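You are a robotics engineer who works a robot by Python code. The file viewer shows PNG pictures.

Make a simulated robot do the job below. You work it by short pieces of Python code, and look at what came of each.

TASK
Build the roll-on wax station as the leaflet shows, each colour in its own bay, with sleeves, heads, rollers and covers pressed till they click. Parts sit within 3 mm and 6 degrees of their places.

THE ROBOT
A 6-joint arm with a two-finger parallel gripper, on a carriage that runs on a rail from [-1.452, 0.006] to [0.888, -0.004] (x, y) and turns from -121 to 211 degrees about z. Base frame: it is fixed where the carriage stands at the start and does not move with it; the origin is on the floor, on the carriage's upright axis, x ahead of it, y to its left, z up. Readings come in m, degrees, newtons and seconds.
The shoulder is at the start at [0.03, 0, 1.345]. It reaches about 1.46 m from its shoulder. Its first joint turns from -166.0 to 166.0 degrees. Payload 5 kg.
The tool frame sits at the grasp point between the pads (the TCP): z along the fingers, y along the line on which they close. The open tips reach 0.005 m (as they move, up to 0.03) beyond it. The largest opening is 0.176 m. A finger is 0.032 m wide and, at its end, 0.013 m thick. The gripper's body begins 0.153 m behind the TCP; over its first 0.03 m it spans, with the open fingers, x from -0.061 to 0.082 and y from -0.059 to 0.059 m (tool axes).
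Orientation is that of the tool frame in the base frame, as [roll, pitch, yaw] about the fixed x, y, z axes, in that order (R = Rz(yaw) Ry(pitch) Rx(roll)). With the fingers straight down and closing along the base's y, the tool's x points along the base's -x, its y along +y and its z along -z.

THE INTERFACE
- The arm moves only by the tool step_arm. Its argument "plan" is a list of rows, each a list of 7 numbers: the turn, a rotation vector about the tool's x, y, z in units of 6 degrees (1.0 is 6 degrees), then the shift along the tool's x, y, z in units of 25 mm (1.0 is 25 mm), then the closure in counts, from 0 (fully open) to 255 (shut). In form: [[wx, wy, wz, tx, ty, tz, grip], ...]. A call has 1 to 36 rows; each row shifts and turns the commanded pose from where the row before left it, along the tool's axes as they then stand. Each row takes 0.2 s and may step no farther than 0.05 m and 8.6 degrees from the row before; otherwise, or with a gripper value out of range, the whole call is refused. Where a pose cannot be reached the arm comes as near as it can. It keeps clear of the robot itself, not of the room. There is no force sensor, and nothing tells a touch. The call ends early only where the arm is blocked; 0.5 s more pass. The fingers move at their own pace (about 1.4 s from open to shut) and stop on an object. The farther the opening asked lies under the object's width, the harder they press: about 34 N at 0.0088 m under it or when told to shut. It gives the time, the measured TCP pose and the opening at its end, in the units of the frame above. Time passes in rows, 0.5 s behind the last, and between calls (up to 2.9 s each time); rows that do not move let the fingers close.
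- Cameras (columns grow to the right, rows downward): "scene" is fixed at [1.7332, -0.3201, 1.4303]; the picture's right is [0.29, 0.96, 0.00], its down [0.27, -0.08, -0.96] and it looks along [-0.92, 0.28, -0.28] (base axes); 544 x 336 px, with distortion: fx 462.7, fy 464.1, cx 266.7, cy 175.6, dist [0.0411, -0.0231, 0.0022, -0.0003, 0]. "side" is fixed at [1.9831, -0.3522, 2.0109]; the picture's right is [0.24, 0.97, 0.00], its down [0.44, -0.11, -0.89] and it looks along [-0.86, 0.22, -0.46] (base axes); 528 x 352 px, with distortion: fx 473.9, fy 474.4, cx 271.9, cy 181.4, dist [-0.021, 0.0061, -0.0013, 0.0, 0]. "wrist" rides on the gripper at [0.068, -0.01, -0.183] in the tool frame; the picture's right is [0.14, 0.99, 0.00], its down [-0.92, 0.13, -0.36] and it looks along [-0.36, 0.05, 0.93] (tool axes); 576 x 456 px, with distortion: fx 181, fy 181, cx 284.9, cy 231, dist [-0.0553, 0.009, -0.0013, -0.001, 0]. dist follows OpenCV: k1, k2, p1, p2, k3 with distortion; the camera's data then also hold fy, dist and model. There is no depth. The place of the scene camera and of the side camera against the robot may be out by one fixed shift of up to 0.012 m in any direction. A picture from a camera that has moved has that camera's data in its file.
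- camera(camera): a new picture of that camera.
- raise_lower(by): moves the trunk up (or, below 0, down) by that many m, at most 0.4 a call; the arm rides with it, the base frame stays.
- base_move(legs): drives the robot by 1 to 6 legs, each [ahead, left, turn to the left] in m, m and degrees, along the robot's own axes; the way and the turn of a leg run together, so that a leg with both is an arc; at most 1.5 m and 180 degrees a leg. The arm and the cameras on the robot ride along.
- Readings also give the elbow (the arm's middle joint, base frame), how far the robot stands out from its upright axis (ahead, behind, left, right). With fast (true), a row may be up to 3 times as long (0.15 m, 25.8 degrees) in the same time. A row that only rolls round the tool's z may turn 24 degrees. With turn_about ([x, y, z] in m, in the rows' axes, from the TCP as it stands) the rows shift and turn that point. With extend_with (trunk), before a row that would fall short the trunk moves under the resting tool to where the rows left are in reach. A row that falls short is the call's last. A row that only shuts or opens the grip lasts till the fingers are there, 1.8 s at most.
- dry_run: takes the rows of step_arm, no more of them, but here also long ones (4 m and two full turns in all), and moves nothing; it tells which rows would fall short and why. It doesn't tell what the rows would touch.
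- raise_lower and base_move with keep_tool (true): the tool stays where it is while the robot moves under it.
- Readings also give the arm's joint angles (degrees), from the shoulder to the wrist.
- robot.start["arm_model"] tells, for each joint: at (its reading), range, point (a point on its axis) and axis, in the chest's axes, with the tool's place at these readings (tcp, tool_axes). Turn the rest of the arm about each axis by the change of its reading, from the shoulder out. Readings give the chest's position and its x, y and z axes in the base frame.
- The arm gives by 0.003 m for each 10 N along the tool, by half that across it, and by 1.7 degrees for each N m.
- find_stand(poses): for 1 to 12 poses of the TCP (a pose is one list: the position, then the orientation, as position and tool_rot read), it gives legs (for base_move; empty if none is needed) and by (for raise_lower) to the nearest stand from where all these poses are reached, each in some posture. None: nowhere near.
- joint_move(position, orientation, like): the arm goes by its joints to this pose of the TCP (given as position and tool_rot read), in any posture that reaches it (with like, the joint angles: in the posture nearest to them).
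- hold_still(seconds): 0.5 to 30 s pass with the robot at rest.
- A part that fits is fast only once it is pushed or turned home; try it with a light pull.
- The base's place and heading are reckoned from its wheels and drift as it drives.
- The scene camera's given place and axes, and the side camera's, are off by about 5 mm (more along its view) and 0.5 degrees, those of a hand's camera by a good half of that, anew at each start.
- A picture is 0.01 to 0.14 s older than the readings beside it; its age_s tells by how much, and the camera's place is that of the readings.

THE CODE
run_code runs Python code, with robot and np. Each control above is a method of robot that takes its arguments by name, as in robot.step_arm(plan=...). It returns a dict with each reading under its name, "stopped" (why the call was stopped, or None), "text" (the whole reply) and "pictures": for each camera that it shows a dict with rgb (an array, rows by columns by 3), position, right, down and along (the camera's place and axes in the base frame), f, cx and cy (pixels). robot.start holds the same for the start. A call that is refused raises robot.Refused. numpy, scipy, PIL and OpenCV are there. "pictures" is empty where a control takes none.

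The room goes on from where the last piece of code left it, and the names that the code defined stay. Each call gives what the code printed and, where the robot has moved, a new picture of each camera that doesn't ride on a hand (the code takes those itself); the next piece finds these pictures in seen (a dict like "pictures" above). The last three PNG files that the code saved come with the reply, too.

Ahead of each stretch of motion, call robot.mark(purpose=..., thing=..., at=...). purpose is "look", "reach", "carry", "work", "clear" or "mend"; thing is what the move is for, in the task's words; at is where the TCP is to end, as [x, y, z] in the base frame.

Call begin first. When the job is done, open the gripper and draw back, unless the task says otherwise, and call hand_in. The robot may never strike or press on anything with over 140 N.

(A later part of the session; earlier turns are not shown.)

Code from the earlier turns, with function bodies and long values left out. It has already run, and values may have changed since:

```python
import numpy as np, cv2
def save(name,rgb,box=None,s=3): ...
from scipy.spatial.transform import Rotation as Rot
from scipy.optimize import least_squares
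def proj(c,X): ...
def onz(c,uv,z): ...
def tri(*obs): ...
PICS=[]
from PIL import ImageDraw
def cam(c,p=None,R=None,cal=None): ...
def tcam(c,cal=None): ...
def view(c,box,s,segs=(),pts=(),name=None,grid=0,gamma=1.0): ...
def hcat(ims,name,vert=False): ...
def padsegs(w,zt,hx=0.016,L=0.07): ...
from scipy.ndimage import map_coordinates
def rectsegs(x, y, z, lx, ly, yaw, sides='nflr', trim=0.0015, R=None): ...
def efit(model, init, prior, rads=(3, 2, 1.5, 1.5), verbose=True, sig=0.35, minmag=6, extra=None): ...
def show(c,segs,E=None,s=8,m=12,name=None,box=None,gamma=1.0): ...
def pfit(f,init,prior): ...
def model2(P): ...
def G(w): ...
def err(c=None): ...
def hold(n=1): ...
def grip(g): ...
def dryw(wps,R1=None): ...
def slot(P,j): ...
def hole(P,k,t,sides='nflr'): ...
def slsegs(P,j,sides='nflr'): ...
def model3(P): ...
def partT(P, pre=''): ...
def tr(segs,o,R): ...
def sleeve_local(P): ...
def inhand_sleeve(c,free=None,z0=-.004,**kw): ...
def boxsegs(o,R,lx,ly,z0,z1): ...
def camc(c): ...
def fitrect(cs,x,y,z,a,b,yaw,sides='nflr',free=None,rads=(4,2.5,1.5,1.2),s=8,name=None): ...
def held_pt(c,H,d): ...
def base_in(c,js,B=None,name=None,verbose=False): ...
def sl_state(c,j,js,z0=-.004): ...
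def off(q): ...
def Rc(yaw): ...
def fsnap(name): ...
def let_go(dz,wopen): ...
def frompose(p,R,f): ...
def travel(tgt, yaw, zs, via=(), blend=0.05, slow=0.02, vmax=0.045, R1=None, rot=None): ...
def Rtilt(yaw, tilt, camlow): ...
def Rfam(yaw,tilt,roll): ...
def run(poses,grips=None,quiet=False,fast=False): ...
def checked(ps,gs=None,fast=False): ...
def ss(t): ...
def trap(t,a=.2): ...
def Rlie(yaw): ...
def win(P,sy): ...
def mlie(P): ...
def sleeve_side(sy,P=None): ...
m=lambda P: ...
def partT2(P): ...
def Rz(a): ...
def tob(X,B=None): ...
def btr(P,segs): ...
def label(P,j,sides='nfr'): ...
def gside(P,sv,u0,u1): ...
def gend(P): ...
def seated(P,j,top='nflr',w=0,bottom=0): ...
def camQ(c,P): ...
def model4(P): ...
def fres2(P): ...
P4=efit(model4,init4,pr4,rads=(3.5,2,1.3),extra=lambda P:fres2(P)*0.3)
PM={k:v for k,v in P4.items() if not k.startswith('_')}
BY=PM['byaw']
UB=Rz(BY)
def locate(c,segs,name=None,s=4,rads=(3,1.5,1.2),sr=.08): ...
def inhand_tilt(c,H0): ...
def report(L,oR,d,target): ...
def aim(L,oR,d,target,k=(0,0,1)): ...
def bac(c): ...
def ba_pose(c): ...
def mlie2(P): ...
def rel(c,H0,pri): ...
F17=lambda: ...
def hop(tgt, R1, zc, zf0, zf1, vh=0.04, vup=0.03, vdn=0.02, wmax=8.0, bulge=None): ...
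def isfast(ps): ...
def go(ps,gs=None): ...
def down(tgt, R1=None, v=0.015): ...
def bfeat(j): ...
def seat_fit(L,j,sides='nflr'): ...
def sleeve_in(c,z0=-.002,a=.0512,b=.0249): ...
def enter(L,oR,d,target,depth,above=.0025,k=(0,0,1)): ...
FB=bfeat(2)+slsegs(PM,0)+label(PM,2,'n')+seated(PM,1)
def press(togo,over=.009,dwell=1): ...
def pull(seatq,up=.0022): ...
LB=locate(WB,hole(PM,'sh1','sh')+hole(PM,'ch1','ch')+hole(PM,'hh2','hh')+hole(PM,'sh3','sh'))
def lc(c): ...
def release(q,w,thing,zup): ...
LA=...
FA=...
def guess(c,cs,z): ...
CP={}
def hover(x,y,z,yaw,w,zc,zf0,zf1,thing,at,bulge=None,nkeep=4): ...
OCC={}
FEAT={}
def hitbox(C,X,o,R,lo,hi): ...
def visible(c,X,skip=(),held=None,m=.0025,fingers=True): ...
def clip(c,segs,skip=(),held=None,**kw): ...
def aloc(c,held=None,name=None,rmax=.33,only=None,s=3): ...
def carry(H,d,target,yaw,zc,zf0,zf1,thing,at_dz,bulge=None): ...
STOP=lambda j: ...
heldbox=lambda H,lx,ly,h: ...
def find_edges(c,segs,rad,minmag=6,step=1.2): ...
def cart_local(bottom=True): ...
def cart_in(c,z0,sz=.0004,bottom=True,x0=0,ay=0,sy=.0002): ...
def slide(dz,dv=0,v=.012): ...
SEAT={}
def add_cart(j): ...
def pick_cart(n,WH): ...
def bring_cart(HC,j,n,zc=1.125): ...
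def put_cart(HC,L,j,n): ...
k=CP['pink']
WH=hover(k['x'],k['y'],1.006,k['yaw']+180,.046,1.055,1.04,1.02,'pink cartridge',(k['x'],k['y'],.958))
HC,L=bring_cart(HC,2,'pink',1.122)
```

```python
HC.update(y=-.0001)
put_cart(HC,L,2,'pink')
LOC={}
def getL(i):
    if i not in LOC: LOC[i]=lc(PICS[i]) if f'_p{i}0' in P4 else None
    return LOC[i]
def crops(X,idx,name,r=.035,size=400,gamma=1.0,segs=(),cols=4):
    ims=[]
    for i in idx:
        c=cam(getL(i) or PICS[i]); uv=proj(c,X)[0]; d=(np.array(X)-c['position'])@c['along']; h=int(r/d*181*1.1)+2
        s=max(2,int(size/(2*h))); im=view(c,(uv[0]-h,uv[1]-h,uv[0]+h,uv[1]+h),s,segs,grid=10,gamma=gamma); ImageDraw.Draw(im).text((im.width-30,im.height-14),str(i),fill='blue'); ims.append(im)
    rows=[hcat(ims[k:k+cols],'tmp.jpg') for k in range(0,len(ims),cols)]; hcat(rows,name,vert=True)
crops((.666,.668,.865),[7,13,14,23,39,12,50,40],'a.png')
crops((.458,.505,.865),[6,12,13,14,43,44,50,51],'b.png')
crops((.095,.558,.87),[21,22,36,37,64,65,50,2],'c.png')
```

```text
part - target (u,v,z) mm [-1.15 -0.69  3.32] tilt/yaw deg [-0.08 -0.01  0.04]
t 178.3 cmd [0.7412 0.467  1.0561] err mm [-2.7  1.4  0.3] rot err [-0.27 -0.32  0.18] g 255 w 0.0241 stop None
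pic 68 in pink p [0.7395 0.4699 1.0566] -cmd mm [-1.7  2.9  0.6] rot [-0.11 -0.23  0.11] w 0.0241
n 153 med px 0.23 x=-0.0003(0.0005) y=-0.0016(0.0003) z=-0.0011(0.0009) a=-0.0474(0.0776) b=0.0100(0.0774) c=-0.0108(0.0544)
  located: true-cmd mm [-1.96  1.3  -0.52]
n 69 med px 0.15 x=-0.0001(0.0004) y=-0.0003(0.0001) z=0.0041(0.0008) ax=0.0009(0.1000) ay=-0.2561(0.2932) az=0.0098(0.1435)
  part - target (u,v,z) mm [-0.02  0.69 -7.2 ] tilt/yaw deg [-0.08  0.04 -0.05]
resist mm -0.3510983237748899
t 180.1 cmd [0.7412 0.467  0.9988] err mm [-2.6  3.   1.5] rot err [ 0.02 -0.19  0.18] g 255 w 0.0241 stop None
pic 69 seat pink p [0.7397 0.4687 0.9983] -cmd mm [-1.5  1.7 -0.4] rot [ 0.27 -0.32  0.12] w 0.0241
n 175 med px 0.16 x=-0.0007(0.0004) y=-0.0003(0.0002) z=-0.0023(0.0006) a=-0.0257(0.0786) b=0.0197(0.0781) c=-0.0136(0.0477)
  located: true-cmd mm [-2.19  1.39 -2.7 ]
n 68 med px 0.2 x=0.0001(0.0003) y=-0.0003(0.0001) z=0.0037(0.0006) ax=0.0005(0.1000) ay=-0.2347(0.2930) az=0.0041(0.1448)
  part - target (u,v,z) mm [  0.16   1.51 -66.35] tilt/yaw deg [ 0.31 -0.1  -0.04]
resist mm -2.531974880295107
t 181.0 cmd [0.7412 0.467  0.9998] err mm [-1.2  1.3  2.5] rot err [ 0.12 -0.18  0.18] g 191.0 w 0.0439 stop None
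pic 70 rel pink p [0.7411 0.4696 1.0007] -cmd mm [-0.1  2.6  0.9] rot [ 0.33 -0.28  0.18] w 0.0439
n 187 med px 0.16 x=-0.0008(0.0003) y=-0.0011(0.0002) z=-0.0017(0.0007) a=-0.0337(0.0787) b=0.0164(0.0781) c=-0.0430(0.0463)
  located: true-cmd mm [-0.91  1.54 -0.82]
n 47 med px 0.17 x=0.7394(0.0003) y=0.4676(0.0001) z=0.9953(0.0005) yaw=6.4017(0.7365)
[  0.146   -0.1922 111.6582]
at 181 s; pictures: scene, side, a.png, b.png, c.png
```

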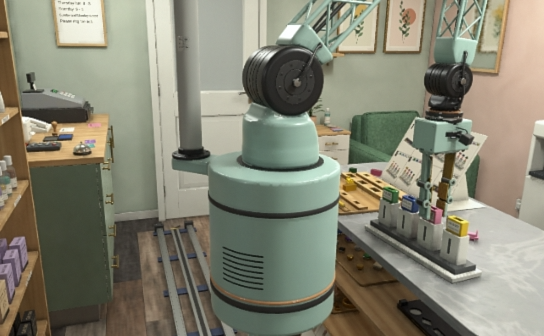

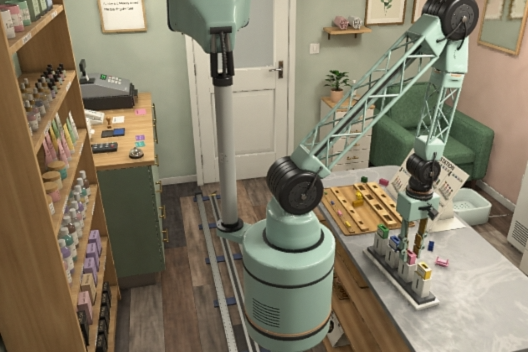

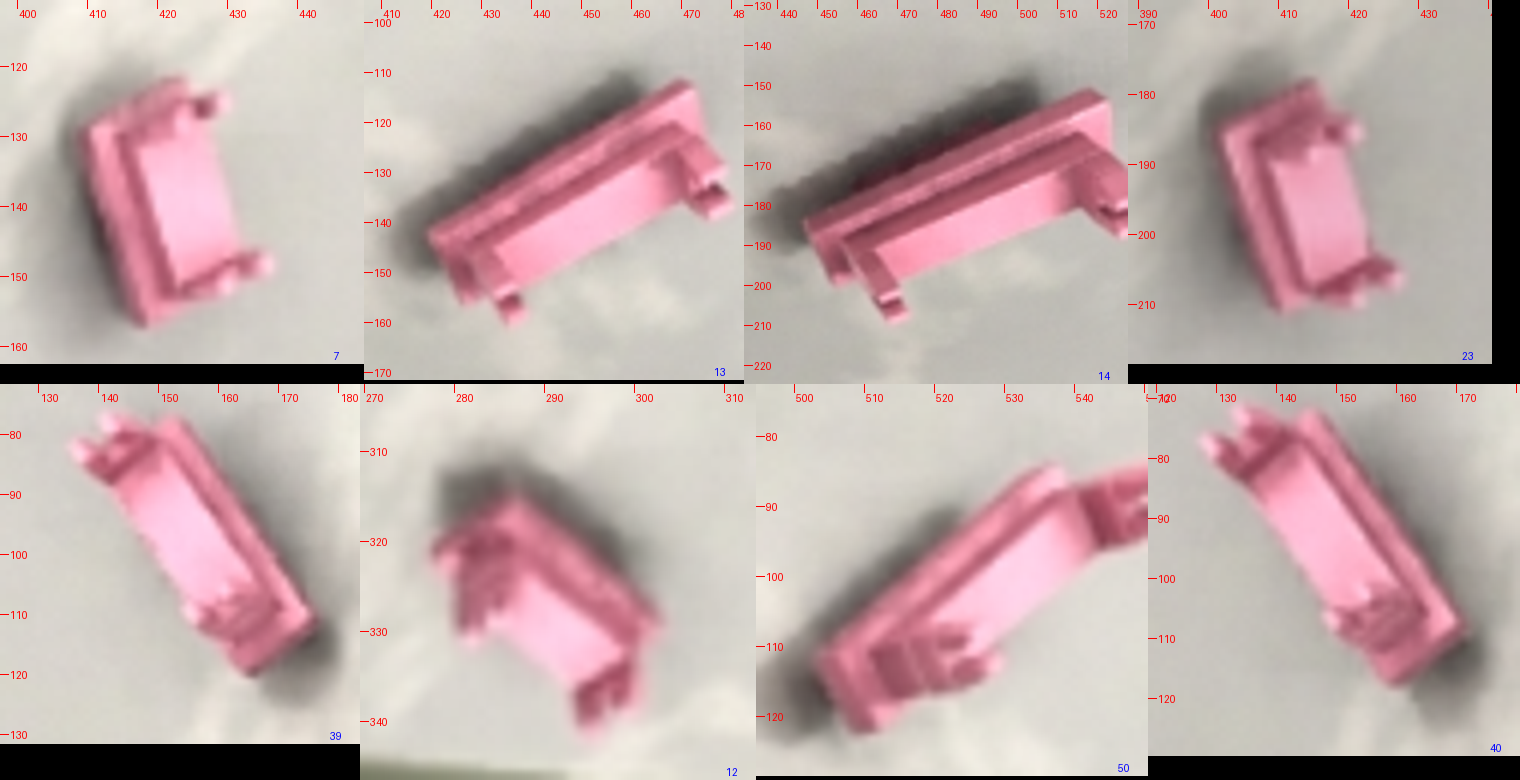

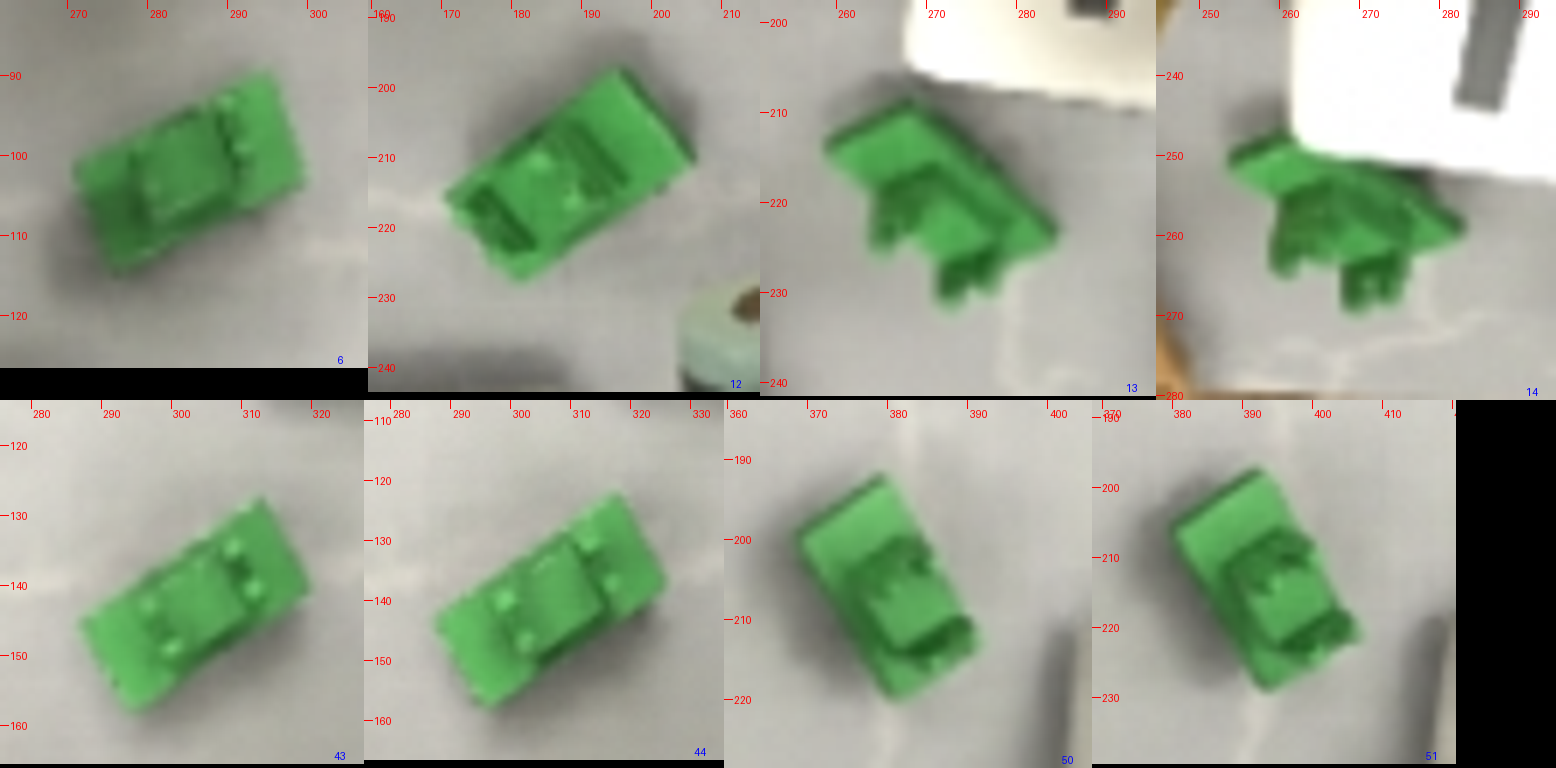

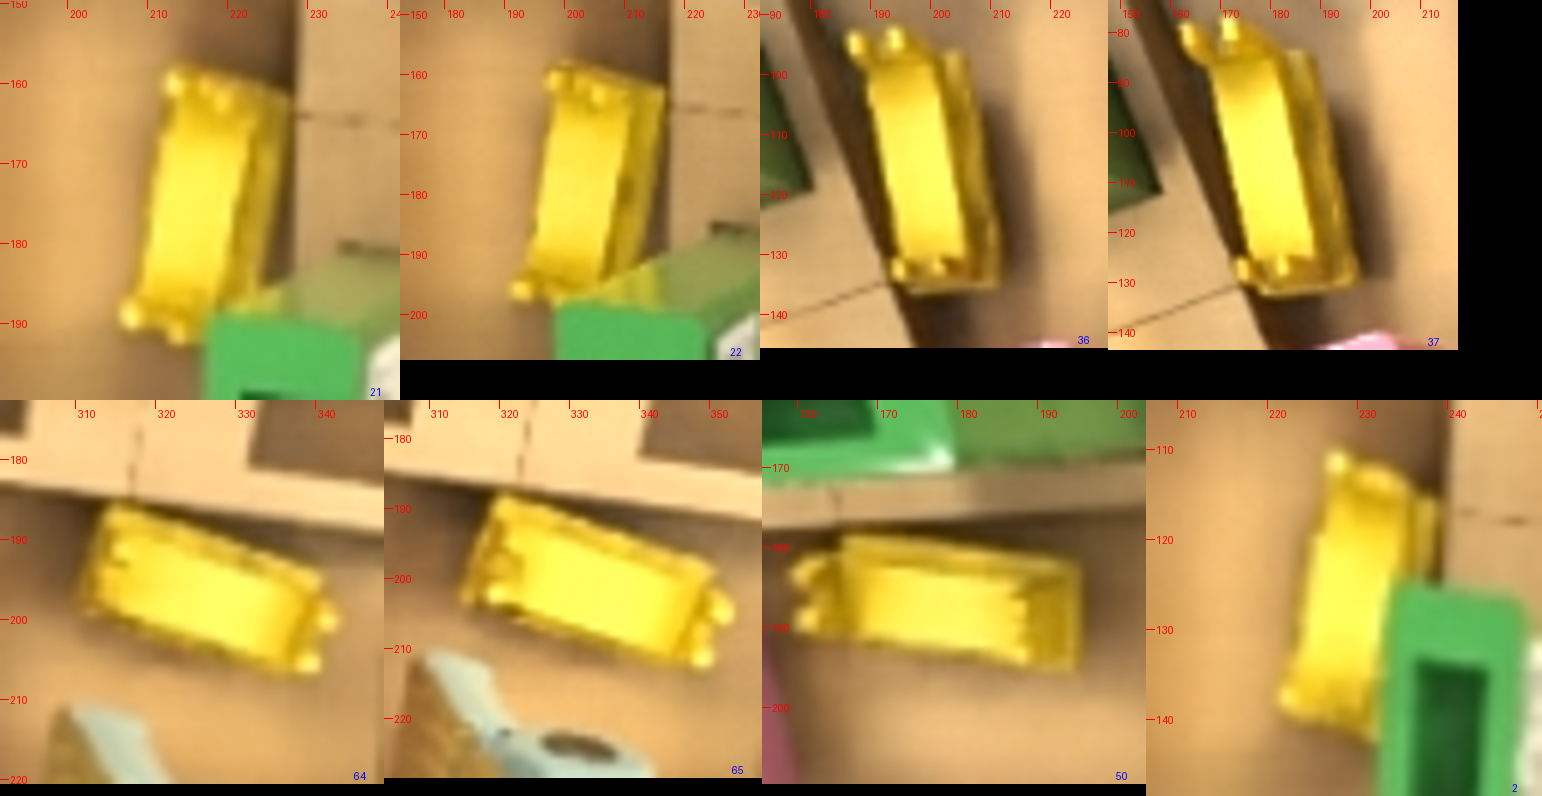

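```python
import io,contextlib
def quiet(f,*a,**k):
    with contextlib.redirect_stdout(io.StringIO()): return f(*a,**k)
for j in (2,3): FEAT[f'lab{j}']=label(PM,j,'nf')
LOC[21]=LB; LOC[36]=LA
LOC[23]=quiet(locate,PICS[23],FB); LOC[25]=quiet(locate,PICS[25],FB); LOC[39]=quiet(locate,PICS[39],FA); LOC[42]=quiet(locate,PICS[42],FA)
for i in (22,37,43,44,50,51,57,58,64,65): LOC[i]=quiet(aloc,PICS[i])
LOC[18]=quiet(locate,PICS[18],F17()); LOC[20]=quiet(locate,PICS[20],F17())
C=lambda i:cam(getL(i))
# flange corners (top face) and prong tips of the pink head
obs={'cornerA':[(7,(409.6,128.6)),(23,(402,184.8)),(39,(175.5,111.5))],
'cornerB':[(7,(418.5,157)),(23,(410.5,211.3)),(39,(153,76.5))],
'cornerC':[(7,(424,121.5)),(13,(420.3,143.7)),(23,(415.3,177.7)),(39,(164,120))],
'cornerD':[(13,(472.5,112.7)),(14,(521.5,153.5)),(50,(538.5,85.5))],
'prong1':[(7,(427.5,125)),(13,(435,154)),(14,(467.5,202)),(23,(420.5,185.3)),(39,(155,109.5))],
'prong2':[(7,(434,148)),(13,(476.5,130)),(23,(426,206.3)),(39,(136.5,82.5))],
'prong3':[(7,(429,151)),(13,(477.5,137.5)),(23,(421,209.5)),(39,(141.5,77.5))]}
for k,o in obs.items(): print(k,*tri(*[(C(i),uv) for i,uv in o]))
hcat([view(PICS[14],(440,145,540,215),9,grid=10),view(PICS[50],(497,78,562,128),12,grid=10)],'a.png')
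```

```text
cornerA [0.6601 0.6403 0.8604] [array([-0.2, -0.1]), array([-0.1,  0.1]), array([-0.3, -0. ])]
cornerB [0.6963 0.6726 0.8644] [array([-0.5, -0.1]), array([-0.2,  0. ]), array([-0.9, -0.2])]
cornerC [0.6448 0.6557 0.8632] [array([-0.9, -0.4]), array([-0.3, -0. ]), array([0.3, 0.6]), array([-0.7, -0.1])]
cornerD [0.6836 0.689  0.8619] [array([0.7, 1. ]), array([ 0.4, -0.1]), array([-1.2, -0.1])]
prong1 [0.6545 0.6544 0.8827] [array([0.8, 0.2]), array([-0.6, -0. ]), array([-0.8,  0.3]), array([-0.1,  0.4]), array([0.5, 0. ])]
prong2 [0.681  0.681  0.8817] [array([0.2, 0.4]), array([-1.2,  0.4]), array([0.2, 0.2]), array([0.3, 0.1])]
prong3 [0.6876 0.6741 0.8827] [array([-0.1,  0.4]), array([-0.4,  0.3]), array([-0., -0.]), array([-0.2,  0.3])]
at 181 s; pictures: a.png
```

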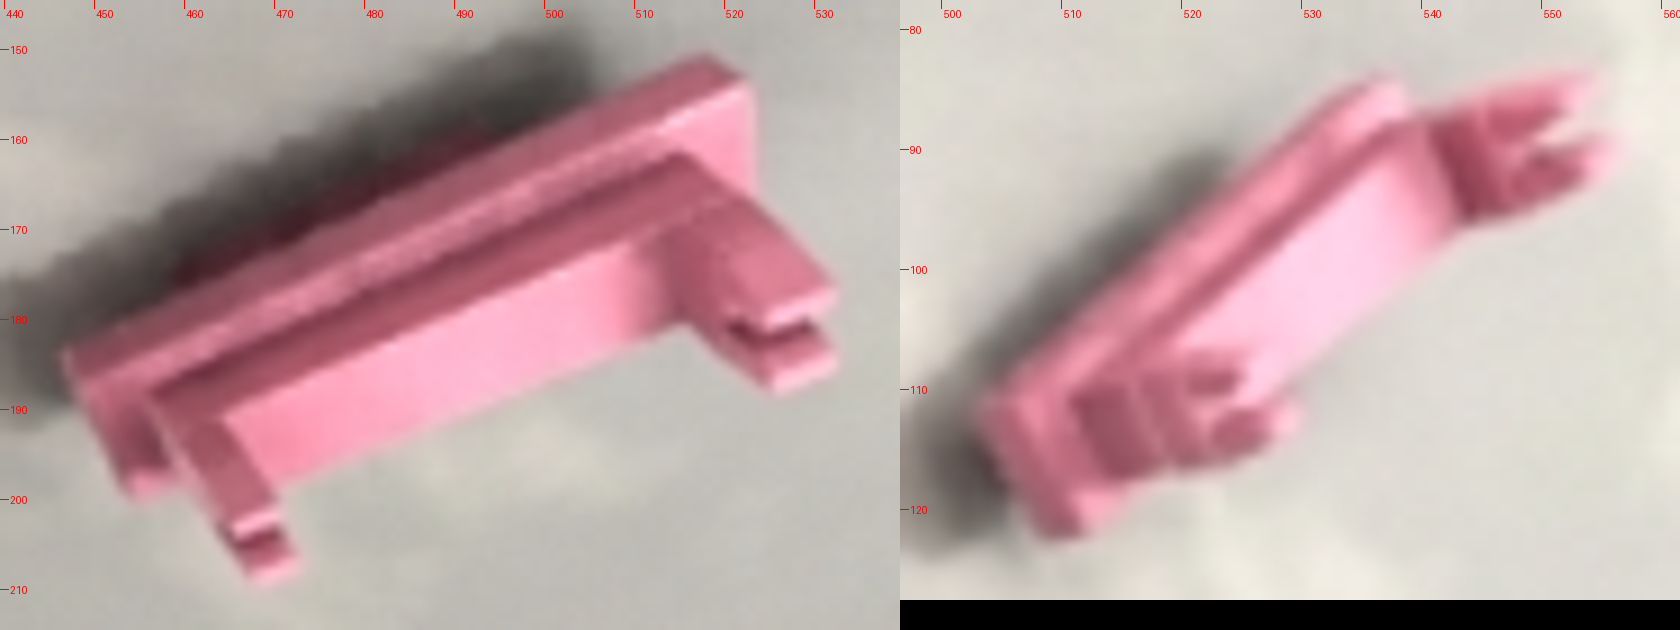

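```python
def head_boxes(P,Lb,plug=True):
    b=[(-.025,.025,-.012,.012,-P['tf'],0),(-Lb/2,Lb/2,-P['wb']/2,P['wb']/2,0,P['hb'])]
    for s in(-1,1):
        x0,x1=sorted((s*Lb/2,s*(Lb/2-P['te']))); b.append((x0,x1,-P['we']/2,P['we']/2,P['hb'],P['hs']))
        b+=[(x0,x1,-P['we']/2,-P['ws']/2,P['hs'],P['ht']),(x0,x1,P['ws']/2,P['we']/2,P['hs'],P['ht'])]
    if plug: b.append((-.0127,.0127,-.0057,.0057,-P['tf']-P['hp'],-P['tf']))
    return np.array(b)
def bedges(B):
    o=[]
    for x0,x1,y0,y1,z0,z1 in B:
        for y in(y0,y1):
            for z in(z0,z1): o.append(((x0,y,z),(x1,y,z)))
        for x in(x0,x1):
            for z in(z0,z1): o.append(((x,y0,z),(x,y1,z)))
            for y in(y0,y1): o.append(((x,y,z0),(x,y,z1)))
    return np.array(o)
def inside(B,X,e=0): return ((X[:,None,0]>B[:,0]-e)&(X[:,None,0]<B[:,1]+e)&(X[:,None,1]>B[:,2]-e)&(X[:,None,1]<B[:,3]+e)&(X[:,None,2]>B[:,4]-e)&(X[:,None,2]<B[:,5]+e)).any(1)
def vis_edges(B,o,R,L=None,C=None,skip=(),held=None,minpx=1.5,fingers=True,sep=0):
    # list of (edge index,t0,t1) that are real creases and are seen
    Cl=((C if C is not None else cam(L)['position'])-o)@R; E=bedges(B); t=np.linspace(.04,.96,13); out=[]
    for k,(A,Bb) in enumerate(E):
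        X=A+t[:,None]*(Bb-A); ax=np.argmax(np.abs(Bb-A)); a1,a2=[i for i in range(3) if i!=ax]; cnt=0
        for s1 in(-1,1):
            for s2 in(-1,1):
                d=np.zeros(3); d[a1]=s1*5e-5; d[a2]=s2*5e-5; cnt=cnt+inside(B,X+d)
        ok=(cnt==1)|(cnt==3); dv=Cl-X; Xe=X+dv/np.linalg.norm(dv,axis=1)[:,None]*3e-4
        for b in B: ok&=~hitbox(Cl,Xe,np.zeros(3),np.eye(3),b[::2],b[1::2])
        if L is not None and ok.any(): ok&=visible(L,o+X@R.T,skip,held,fingers=fingers)
        i=0
        while i<13:
            if ok[i]:
                j=i
                while j<12 and ok[j+1]: j+=1
                dv=Cl-X[i]; dist=np.linalg.norm(dv); ln=np.linalg.norm(np.cross(X[j]-X[i],dv/dist))/dist*181
                if ln>minpx: out.append((k,t[i],t[j]))
                i=j
            i+=1
    return out
def esegs(B,sel,o,R):
    E=bedges(B)@R.T+o; return [(E[k,0]+a*(E[k,1]-E[k,0]),E[k,0]+b*(E[k,1]-E[k,0])) for k,a,b in sel]
def fit_boxes(boxf,pose,init,prior,Ls,name=None,rads=((2,1.3),(1,1)),skip=(),s=8,fingers=True,minmag=6):
    P=dict(init)
    for rr in rads:
        sel=[vis_edges(boxf(P),*pose(P),L,skip=skip,fingers=fingers) for L in Ls]; cs=[camc(L) for L in Ls]; use=[i for i in range(len(Ls)) if sel[i]]
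        def m(Q):
            B=boxf(Q); o,R=pose(Q); return [(cs[i],esegs(B,sel[i],o,R)) for i in use]
        ex=lambda Q:[(Q[k]-init[k])/prior[k] for k in prior]
        P=efit(m,{k:v for k,v in P.items() if k!='_E'},{k:v*3 for k,v in prior.items()},rads=rr,verbose=rr is rads[-1],extra=ex,minmag=minmag)
    if name:
        ims=[show(c,sg,e,s=s,m=5) for (c,sg),e in zip(m(P),P['_E'])]; hcat([hcat(ims[k:k+3],'tmp.jpg') for k in range(0,len(ims),3)],name,vert=True)
    return P
wpose=lambda P:(np.array([P['x'],P['y'],P['z']]),Rz(P['yaw']))
HG=dict(tf=.004,wb=.016,hb=.007,te=.004,we=.013,ws=.005,hs=.013,ht=.020,hp=.009)
PH=fit_boxes(lambda P:head_boxes(P,P['Lb'],False),wpose,dict(HG,x=.6710,y=.6643,z=.8627,yaw=42,Lb=.042),dict(x=.002,y=.002,z=.002,yaw=3,Lb=.002,tf=.001,wb=.002,hb=.002,te=.001,we=.002,ws=.001,hs=.002,ht=.002),[getL(i) for i in (13,14,50,7,39,42)],'a.png',s=7)
```

```text
n 1477 med px 0.33 x=0.6711(0.0000) y=0.6648(0.0000) z=0.8643(0.0001) yaw=44.6454(0.1513) Lb=0.0410(0.0001) tf=0.0045(0.0001) wb=0.0161(0.0001) hb=0.0079(0.0001) te=0.0040(0.0001) we=0.0137(0.0002) ws=0.0056(0.0002) hs=0.0120(0.0004) ht=0.0193(0.0001)
at 181 s; pictures: a.png
```

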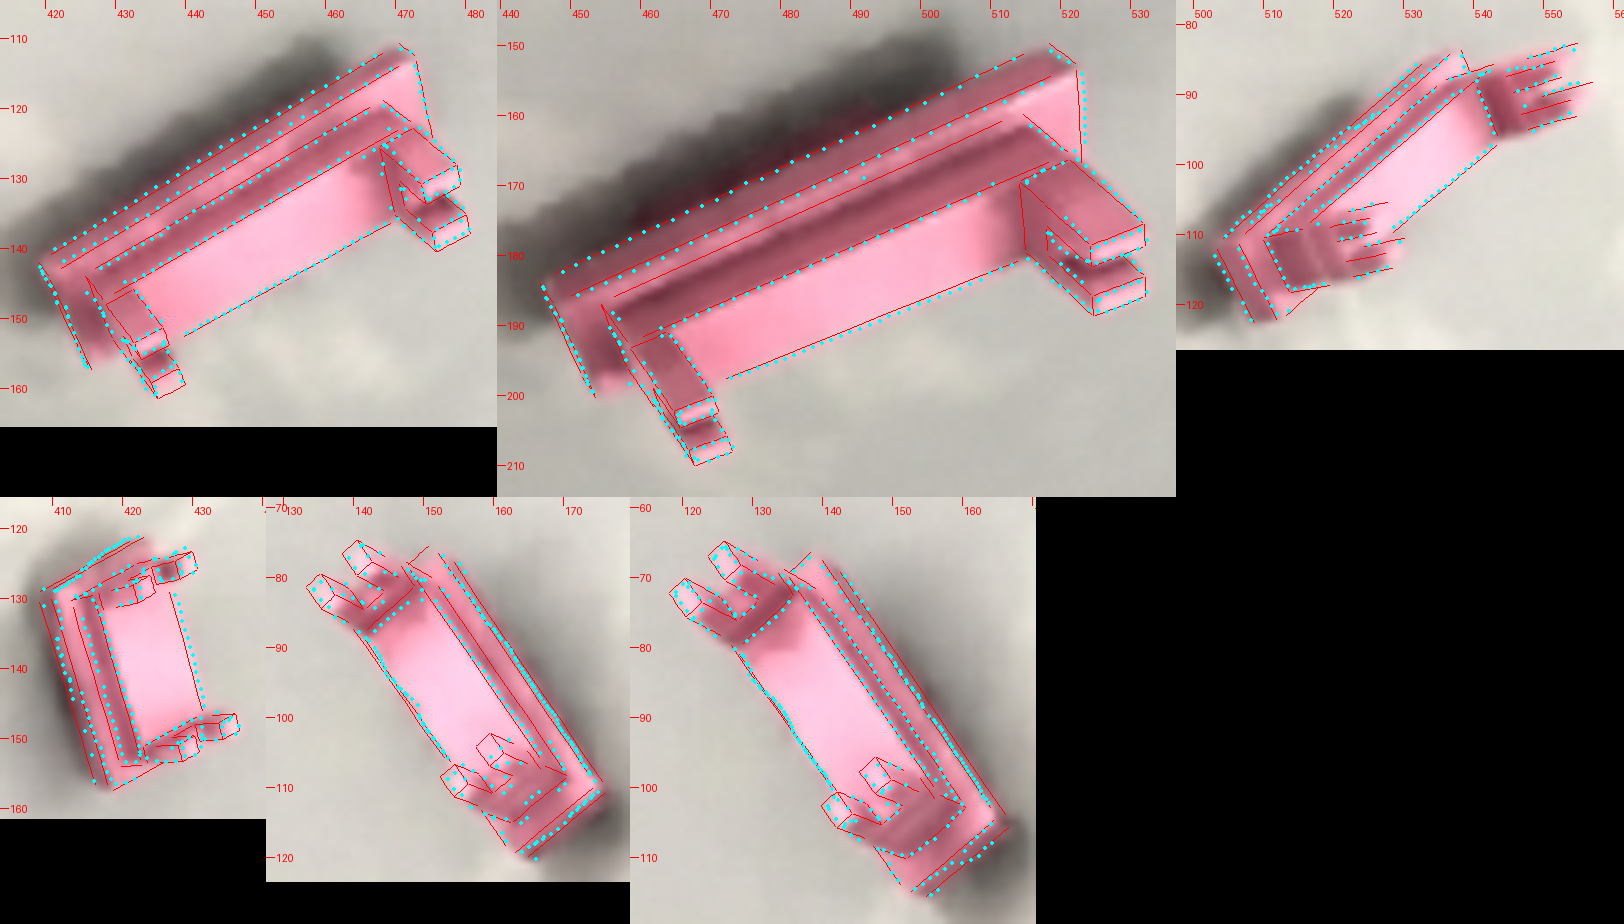

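```python
def disc2(c,uv):
    g=np.asarray(c['rgb']).astype(np.float32)[...,1]; u,v=uv
    for it in range(3):
        xs,ys=np.meshgrid(np.arange(-9,9.1,.25),np.arange(-4,4.1,.25)); sub=map_coordinates(g,[v+ys,u+xs],order=1)
        m0=(xs/7.2)**2+(ys/2.9)**2<1; lo=np.median(sub[(xs/3)**2+(ys/1)**2<1]); hi=np.percentile(sub[m0],85)
        wv=np.clip((hi-sub)/(hi-lo),0,1); wv=np.clip((wv-.3)/.4,0,1)*m0; u+=(wv*xs).sum()/wv.sum(); v+=(wv*ys).sum()/wv.sum()
    return np.array([u,v])
for i in (0,13,2,3,21,43,64,49,6,23,46,53,67):
    c=tcam(PICS[i]); w=c['w']; z0=(.0049 if w>.15 else .029)-PM['dz']
    X=[np.array([PM['dx'],s*(w/2+PM['dw']/2+PM['dy']),z0]) for s in(-1,1)]; uv=[disc2(c,proj(c,x)[0]) for x in X]
    f=lambda p:np.concatenate([proj(c,[PM['dx'],s*(w/2+p[1])+p[2],p[0]])[0]-u for s,u in zip((-1,1),uv)])
    s=least_squares(f,[z0,.018,0]); s2=least_squares(lambda p:f([p[0],PM['dw']/2+PM['dy'],p[1]]),[z0,0])
    print(i,w,np.round(np.ravel(uv),2),'tip z',round(s.x[0]+PM['dz'],4),'dy',round(s.x[1],4),'yc',round(s.x[2],4),'| fixed dy',round(s2.x[0]+PM['dz'],4))
hcat([view(tcam(PICS[i]),(235,195,340,260),8,padsegs(PICS[i]['w']+.003,.029,L=.02),grid=10) for i in (53,64)],'a.png')
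crops((-.04,.405,.865),[36,37,38,21,22,2,50,1],'b.png')
```

```text
0 0.1761 [160.13 210.62 410.06 243.45] tip z 0.0054 dy 0.0181 yc 0.0003 | fixed dy 0.0056
13 0.088 [222.35 210.33 351.65 228.51] tip z 0.0267 dy 0.0171 yc -0.0007 | fixed dy 0.0285
2 0.0727 [231.08 210.77 345.13 226.22] tip z 0.0299 dy 0.0185 yc 0.0001 | fixed dy 0.0296
3 0.0588 [238.98 211.4  337.67 225.01] tip z 0.0309 dy 0.0182 yc 0.0001 | fixed dy 0.0309
21 0.0524 [242.34 211.77 334.54 224.52] tip z 0.0311 dy 0.0183 yc 0.0001 | fixed dy 0.031
43 0.0461 [245.69 211.82 331.02 223.97] tip z 0.0319 dy 0.0183 yc -0.0 | fixed dy 0.0318
64 0.0465 [246.04 212.37 331.39 224.03] tip z 0.0311 dy 0.0179 yc 0.0003 | fixed dy 0.0316
49 0.0438 [246.49 212.82 330.55 224.1 ] tip z 0.0301 dy 0.0184 yc 0.0001 | fixed dy 0.0298
6 0.0361 [251.35 213.31 326.   223.05] tip z 0.0311 dy 0.0179 yc 0.0001 | fixed dy 0.0316
23 0.0363 [251.42 213.39 325.35 223.4 ] tip z 0.0303 dy 0.0173 yc -0.0002 | fixed dy 0.0317
46 0.024 [257.57 214.56 319.87 222.9 ] tip z 0.0293 dy 0.0177 yc 0.0 | fixed dy 0.0301
53 0.0237 [257.73 214.55 319.82 222.81] tip z 0.0295 dy 0.0178 yc 0.0001 | fixed dy 0.0301
67 0.0241 [257.62 214.56 319.84 222.84] tip z 0.0294 dy 0.0177 yc 0.0 | fixed dy 0.0303
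at 181 s; pictures: a.png, b.png
```

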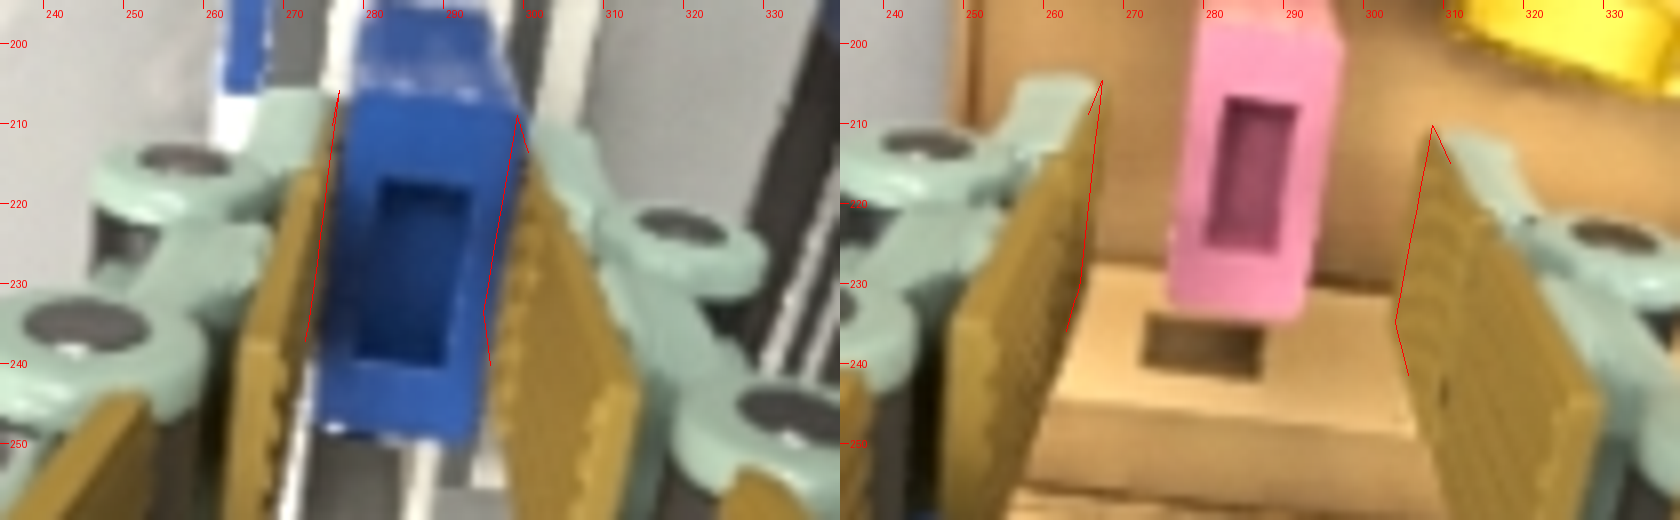

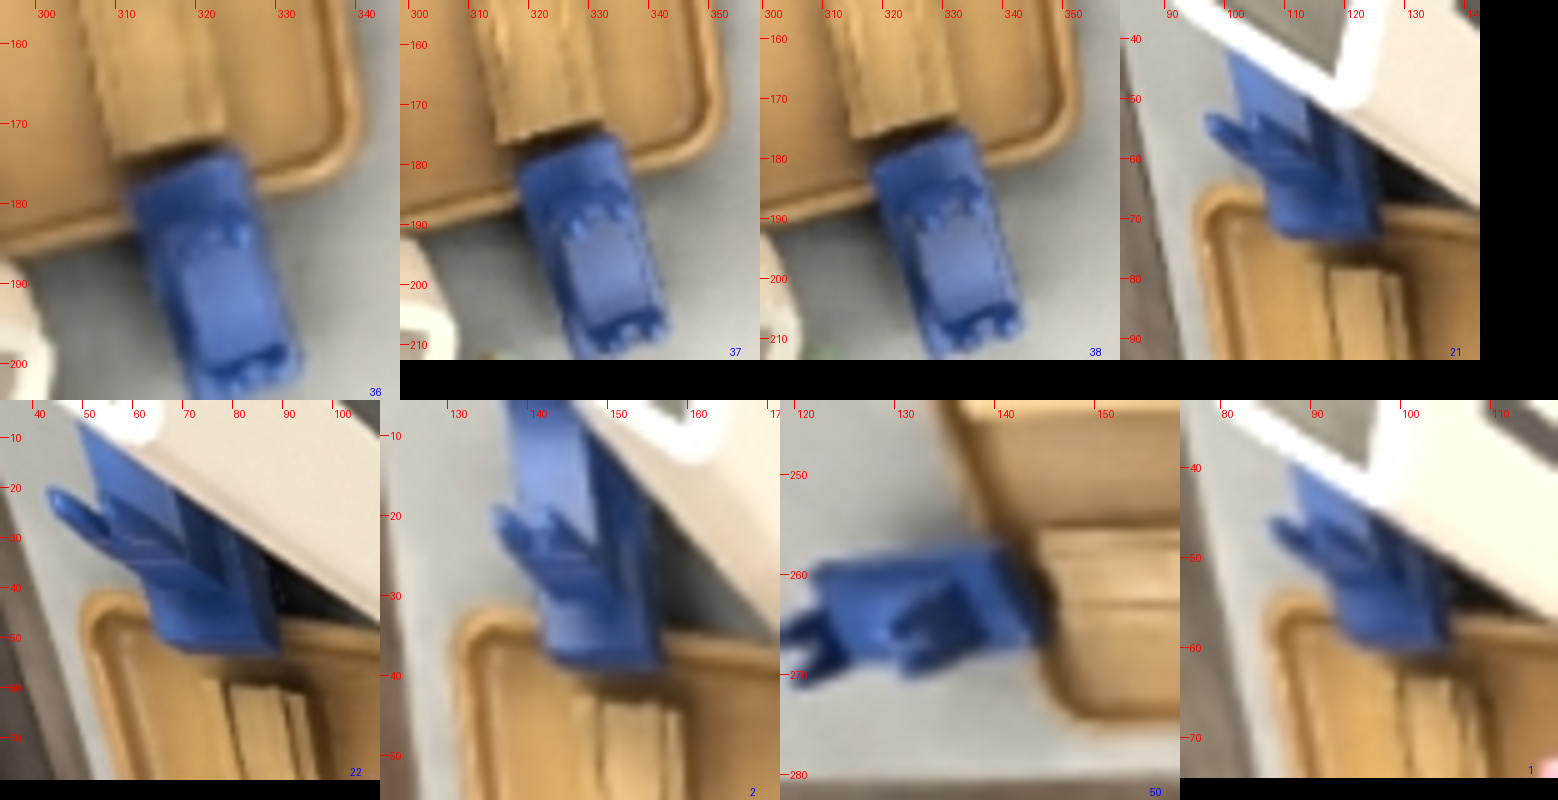

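```python
HG.update({k:PH[k] for k in HG}); HG['hp']=.010
print('green',onz(C(43),[(313,127),(320,141),(295,158),(287,145.5)],.8643))
print('yellow',onz(C(64),[(314,186),(340.5,194.5),(310.5,198.5)],.871))
print('blue',tri((C(36),(325,174)),(C(50),(143,266))),tri((C(36),(311,179)),(C(22),(89,52)),(C(21),(125,72))),tri((C(22),(44.5,21.5)),(C(21),(97.5,54.5)),(C(37),(333.5,187.5))))
print(onz(C(37),[(334,175),(318.5,181),(328,214)],.868))
```

```text
green [[0.4776 0.4902 0.8643]
 [0.4576 0.4774 0.8643]
 [0.4304 0.5167 0.8643]
 [0.4492 0.5306 0.8643]]
yellow [[0.0717 0.5747 0.871 ]
 [0.1204 0.566  0.871 ]
 [0.0693 0.5527 0.871 ]]
blue (array([-0.0312,  0.3998,  0.8681]), [array([-0.8,  0.7]), array([0.5, 0.6])]) (array([-0.033 ,  0.4212,  0.8654]), [array([ 0.1, -0. ]), array([-0.7, -0.2]), array([0.6, 0.1])]) (array([-0.0417,  0.4063,  0.8892]), [array([-0.4,  1.1]), array([ 0.5, -0.4]), array([0. , 0.3])])
[[-0.0296  0.3983  0.868 ]
 [-0.0319  0.4198  0.868 ]
 [-0.0803  0.4159  0.868 ]]
at 181 s; pictures: none, as the robot has not moved
```

```python
HD={'pink':PH}
tpose=lambda P:(np.array([P['x'],P['y'],P['z']]),Rz(P['yaw'])@Rot.from_rotvec(np.radians([P['tx'],P['ty'],0])).as_matrix())
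hb_=lambda P:head_boxes(P,P['Lb'],False)
pp=dict(x=.002,y=.002,z=.002,yaw=3,Lb=.003,tx=2,ty=2)
HD['green']=fit_boxes(hb_,tpose,dict(HG,x=.4537,y=.5037,z=.8643,yaw=-55.5,Lb=.025,tx=0,ty=0),pp,[getL(i) for i in (12,13,43,44,50,51)],'a.png',s=9)
HD['yellow']=fit_boxes(hb_,tpose,dict(HG,x=.0945,y=.5592,z=.8705,yaw=-9.5,Lb=.049,tx=0,ty=0),pp,[getL(i) for i in (21,36,37,64,65,50)],'b.png',s=8)
HD['blue']=fit_boxes(hb_,tpose,dict(HG,x=-.0557,y=.4075,z=.866,yaw=5,Lb=.032,tx=0,ty=-2),dict(pp,ty=5),[getL(i) for i in (36,37,50,51)],'c.png',s=10,rads=((2.5,1.5),(1.5,1),(1,1)))
```

```text
n 1006 med px 0.25 x=0.4536(0.0001) y=0.5041(0.0001) z=0.8638(0.0002) yaw=-55.7456(0.2246) Lb=0.0249(0.0002) tx=-0.9643(0.3489) ty=0.0609(0.3323)
n 1240 med px 0.27 x=0.0945(0.0001) y=0.5591(0.0001) z=0.8699(0.0001) yaw=-10.6492(0.1557) Lb=0.0497(0.0002) tx=0.1297(0.3250) ty=0.5087(0.3192)
n 625 med px 0.29 x=-0.0559(0.0001) y=0.4060(0.0001) z=0.8657(0.0003) yaw=6.7464(0.2967) Lb=0.0330(0.0003) tx=-1.8668(0.5057) ty=-6.5156(0.4441)
at 181 s; pictures: a.png, b.png, c.png
```

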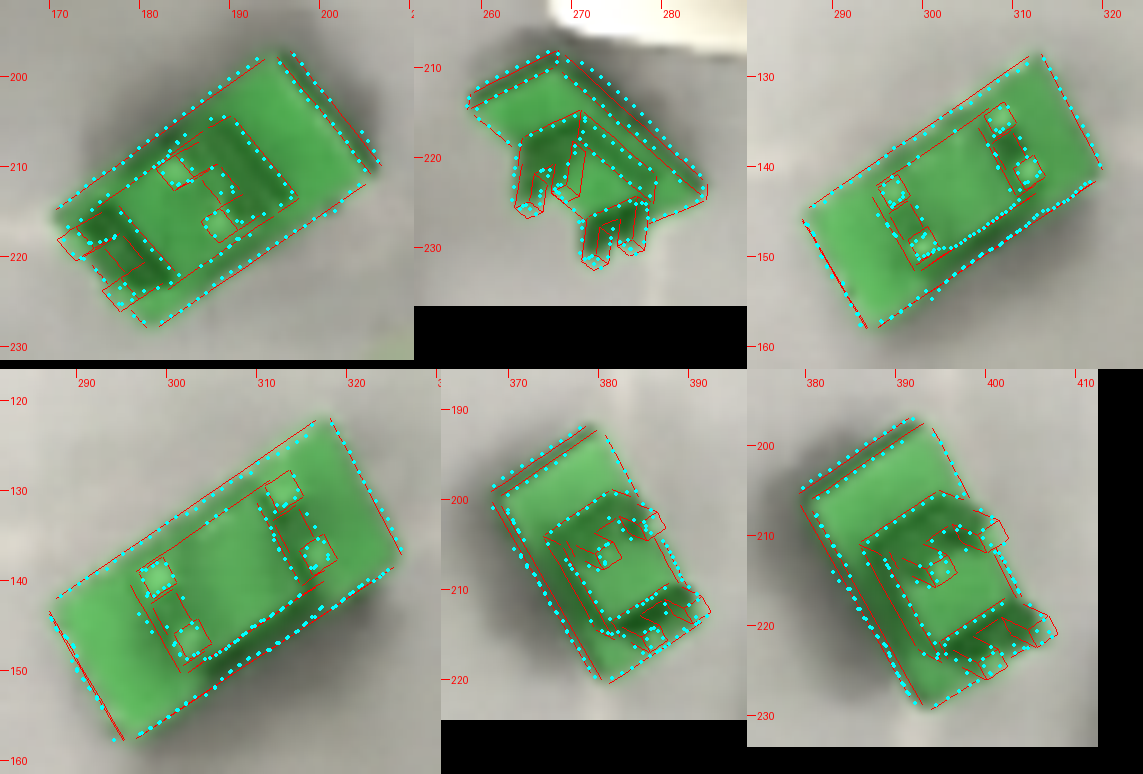

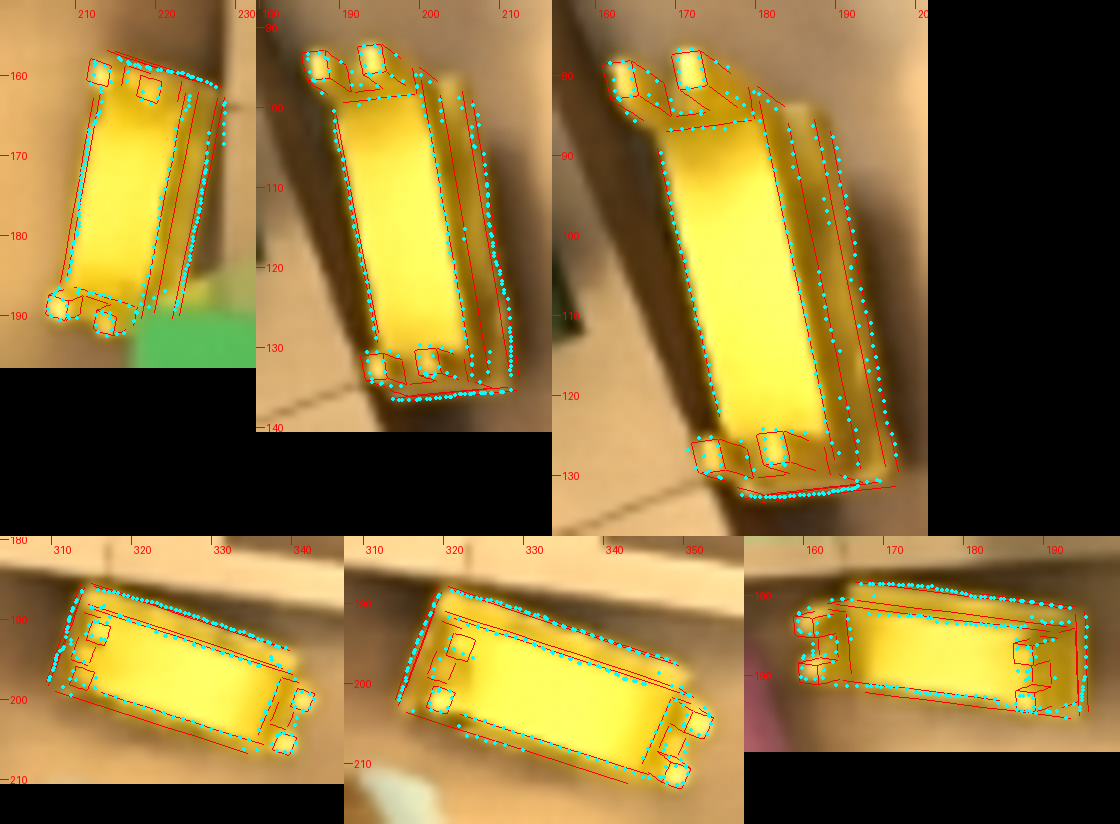

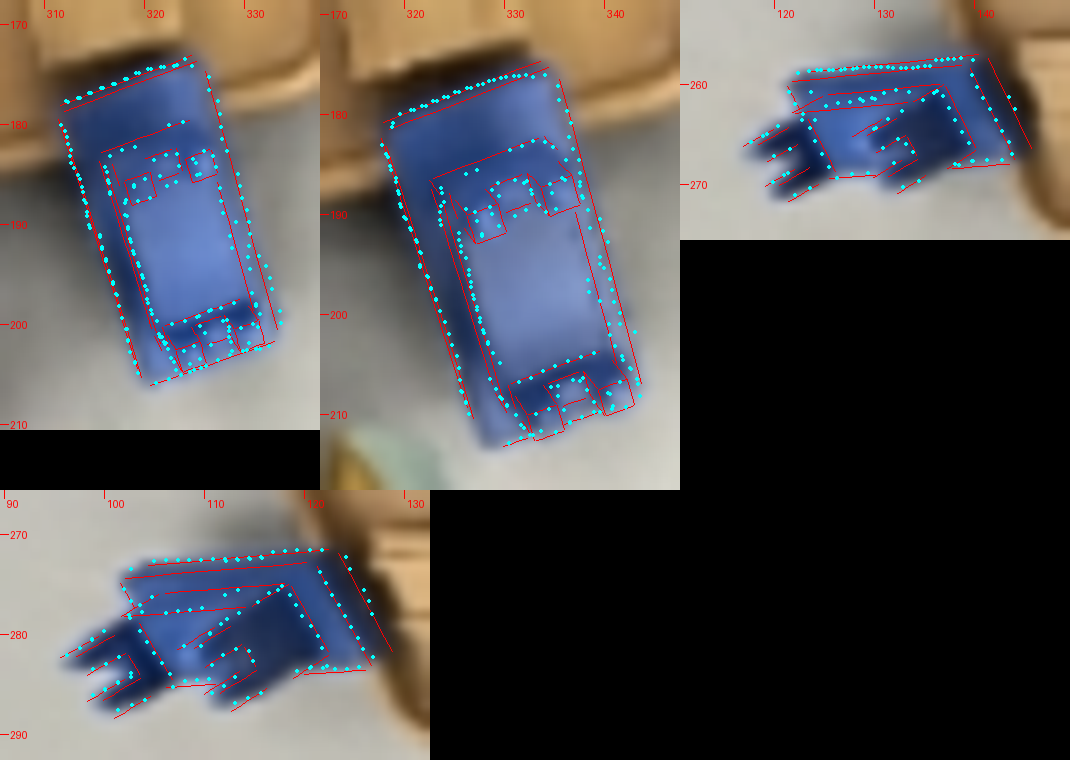

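```python
CZ=.9955
SEAT[3]['z']=CZ
def sock(j): return np.array([SEAT[j]['x'],SEAT[j]['y'],CZ])
for j in range(4):
    FEAT[f'ct{j}']=rectsegs(*sock(j),.0266,.0127,BY+.15); OCC[f'ct{j}']=(sock(j),UB,.05,.024,.04)
    print(j,UB.T@(sock(j)-slot(PM,j))*1e3)
    FEAT[f'sl{j}']=btr(PM,tr(win(PM,1)+win(PM,-1),np.array([.088*j,0,.075]),np.eye(3)))
def aloc(c,held=None,name=None,rmax=.36,only=None,s=3):
    segs=[]; Cc=tob(cam(c)['position'])[0]
    for n,sg in FEAT.items():
        if only and not n.startswith(only): continue
        if np.linalg.norm((np.mean([x[0] for x in sg],0)-c['p'])[:2])>rmax: continue
        if n.startswith('sl'): sg=sg[:4] if Cc[1]>.08 else sg[4:] if Cc[1]<-.08 else []
        segs+=clip(c,sg,(n,)+(('base',) if n.startswith('lab') else ()),held)
    return locate(c,segs,name,s=s,rads=(3.5,2,1.2))
k=HD['pink']; WH=hover(k['x'],k['y'],.931,k['yaw']+180,.030,1.055,1.04,.945,'pink head',(k['x'],k['y'],.896))
L=aloc(WH,name='b.png'); save('a.png',WH['rgb'],(0,0,576,370),2.6)
k2=fit_boxes(hb_,tpose,{**{q:v for q,v in k.items() if q!='_E'},'tx':0,'ty':0},dict(x=.002,y=.002,z=.0004,yaw=1),[L],'c.png',s=12)
```

```text
0 [  0.0847  -0.0234 111.8209]
1 [  0.4426   0.6449 111.8209]
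2 [  0.146   -0.1922 111.8209]
3 [  0.6092   0.3342 111.8209]
t 184.3 cmd [0.6711 0.6634 0.9319] err mm [-0.8  2.1  2.7] rot err [ 0.04 -0.    0.25] g 212.0 w 0.0293 stop None
15 [35.7, 50.6, 0.0, 119.6, -0.2, 9.7, -125.5]
pic 71 hover pink head p [0.67   0.6664 0.9342] -cmd mm [-1.1  3.   2.3] rot [ 0.06 -0.03  0.21] w 0.0293
n 174 med px 0.12 x=-0.0004(0.0003) y=-0.0006(0.0003) z=-0.0024(0.0003) a=-0.0206(0.0754) b=0.0452(0.0587) c=-0.0507(0.0640)
  located: true-cmd mm [-1.49  2.45 -0.03]
n 233 med px 0.17 x=0.6712(0.0001) y=0.6644(0.0001) z=0.8643(0.0004) yaw=44.7642(0.3084)
at 184 s; pictures: scene, side, b.png, a.png, c.png
```

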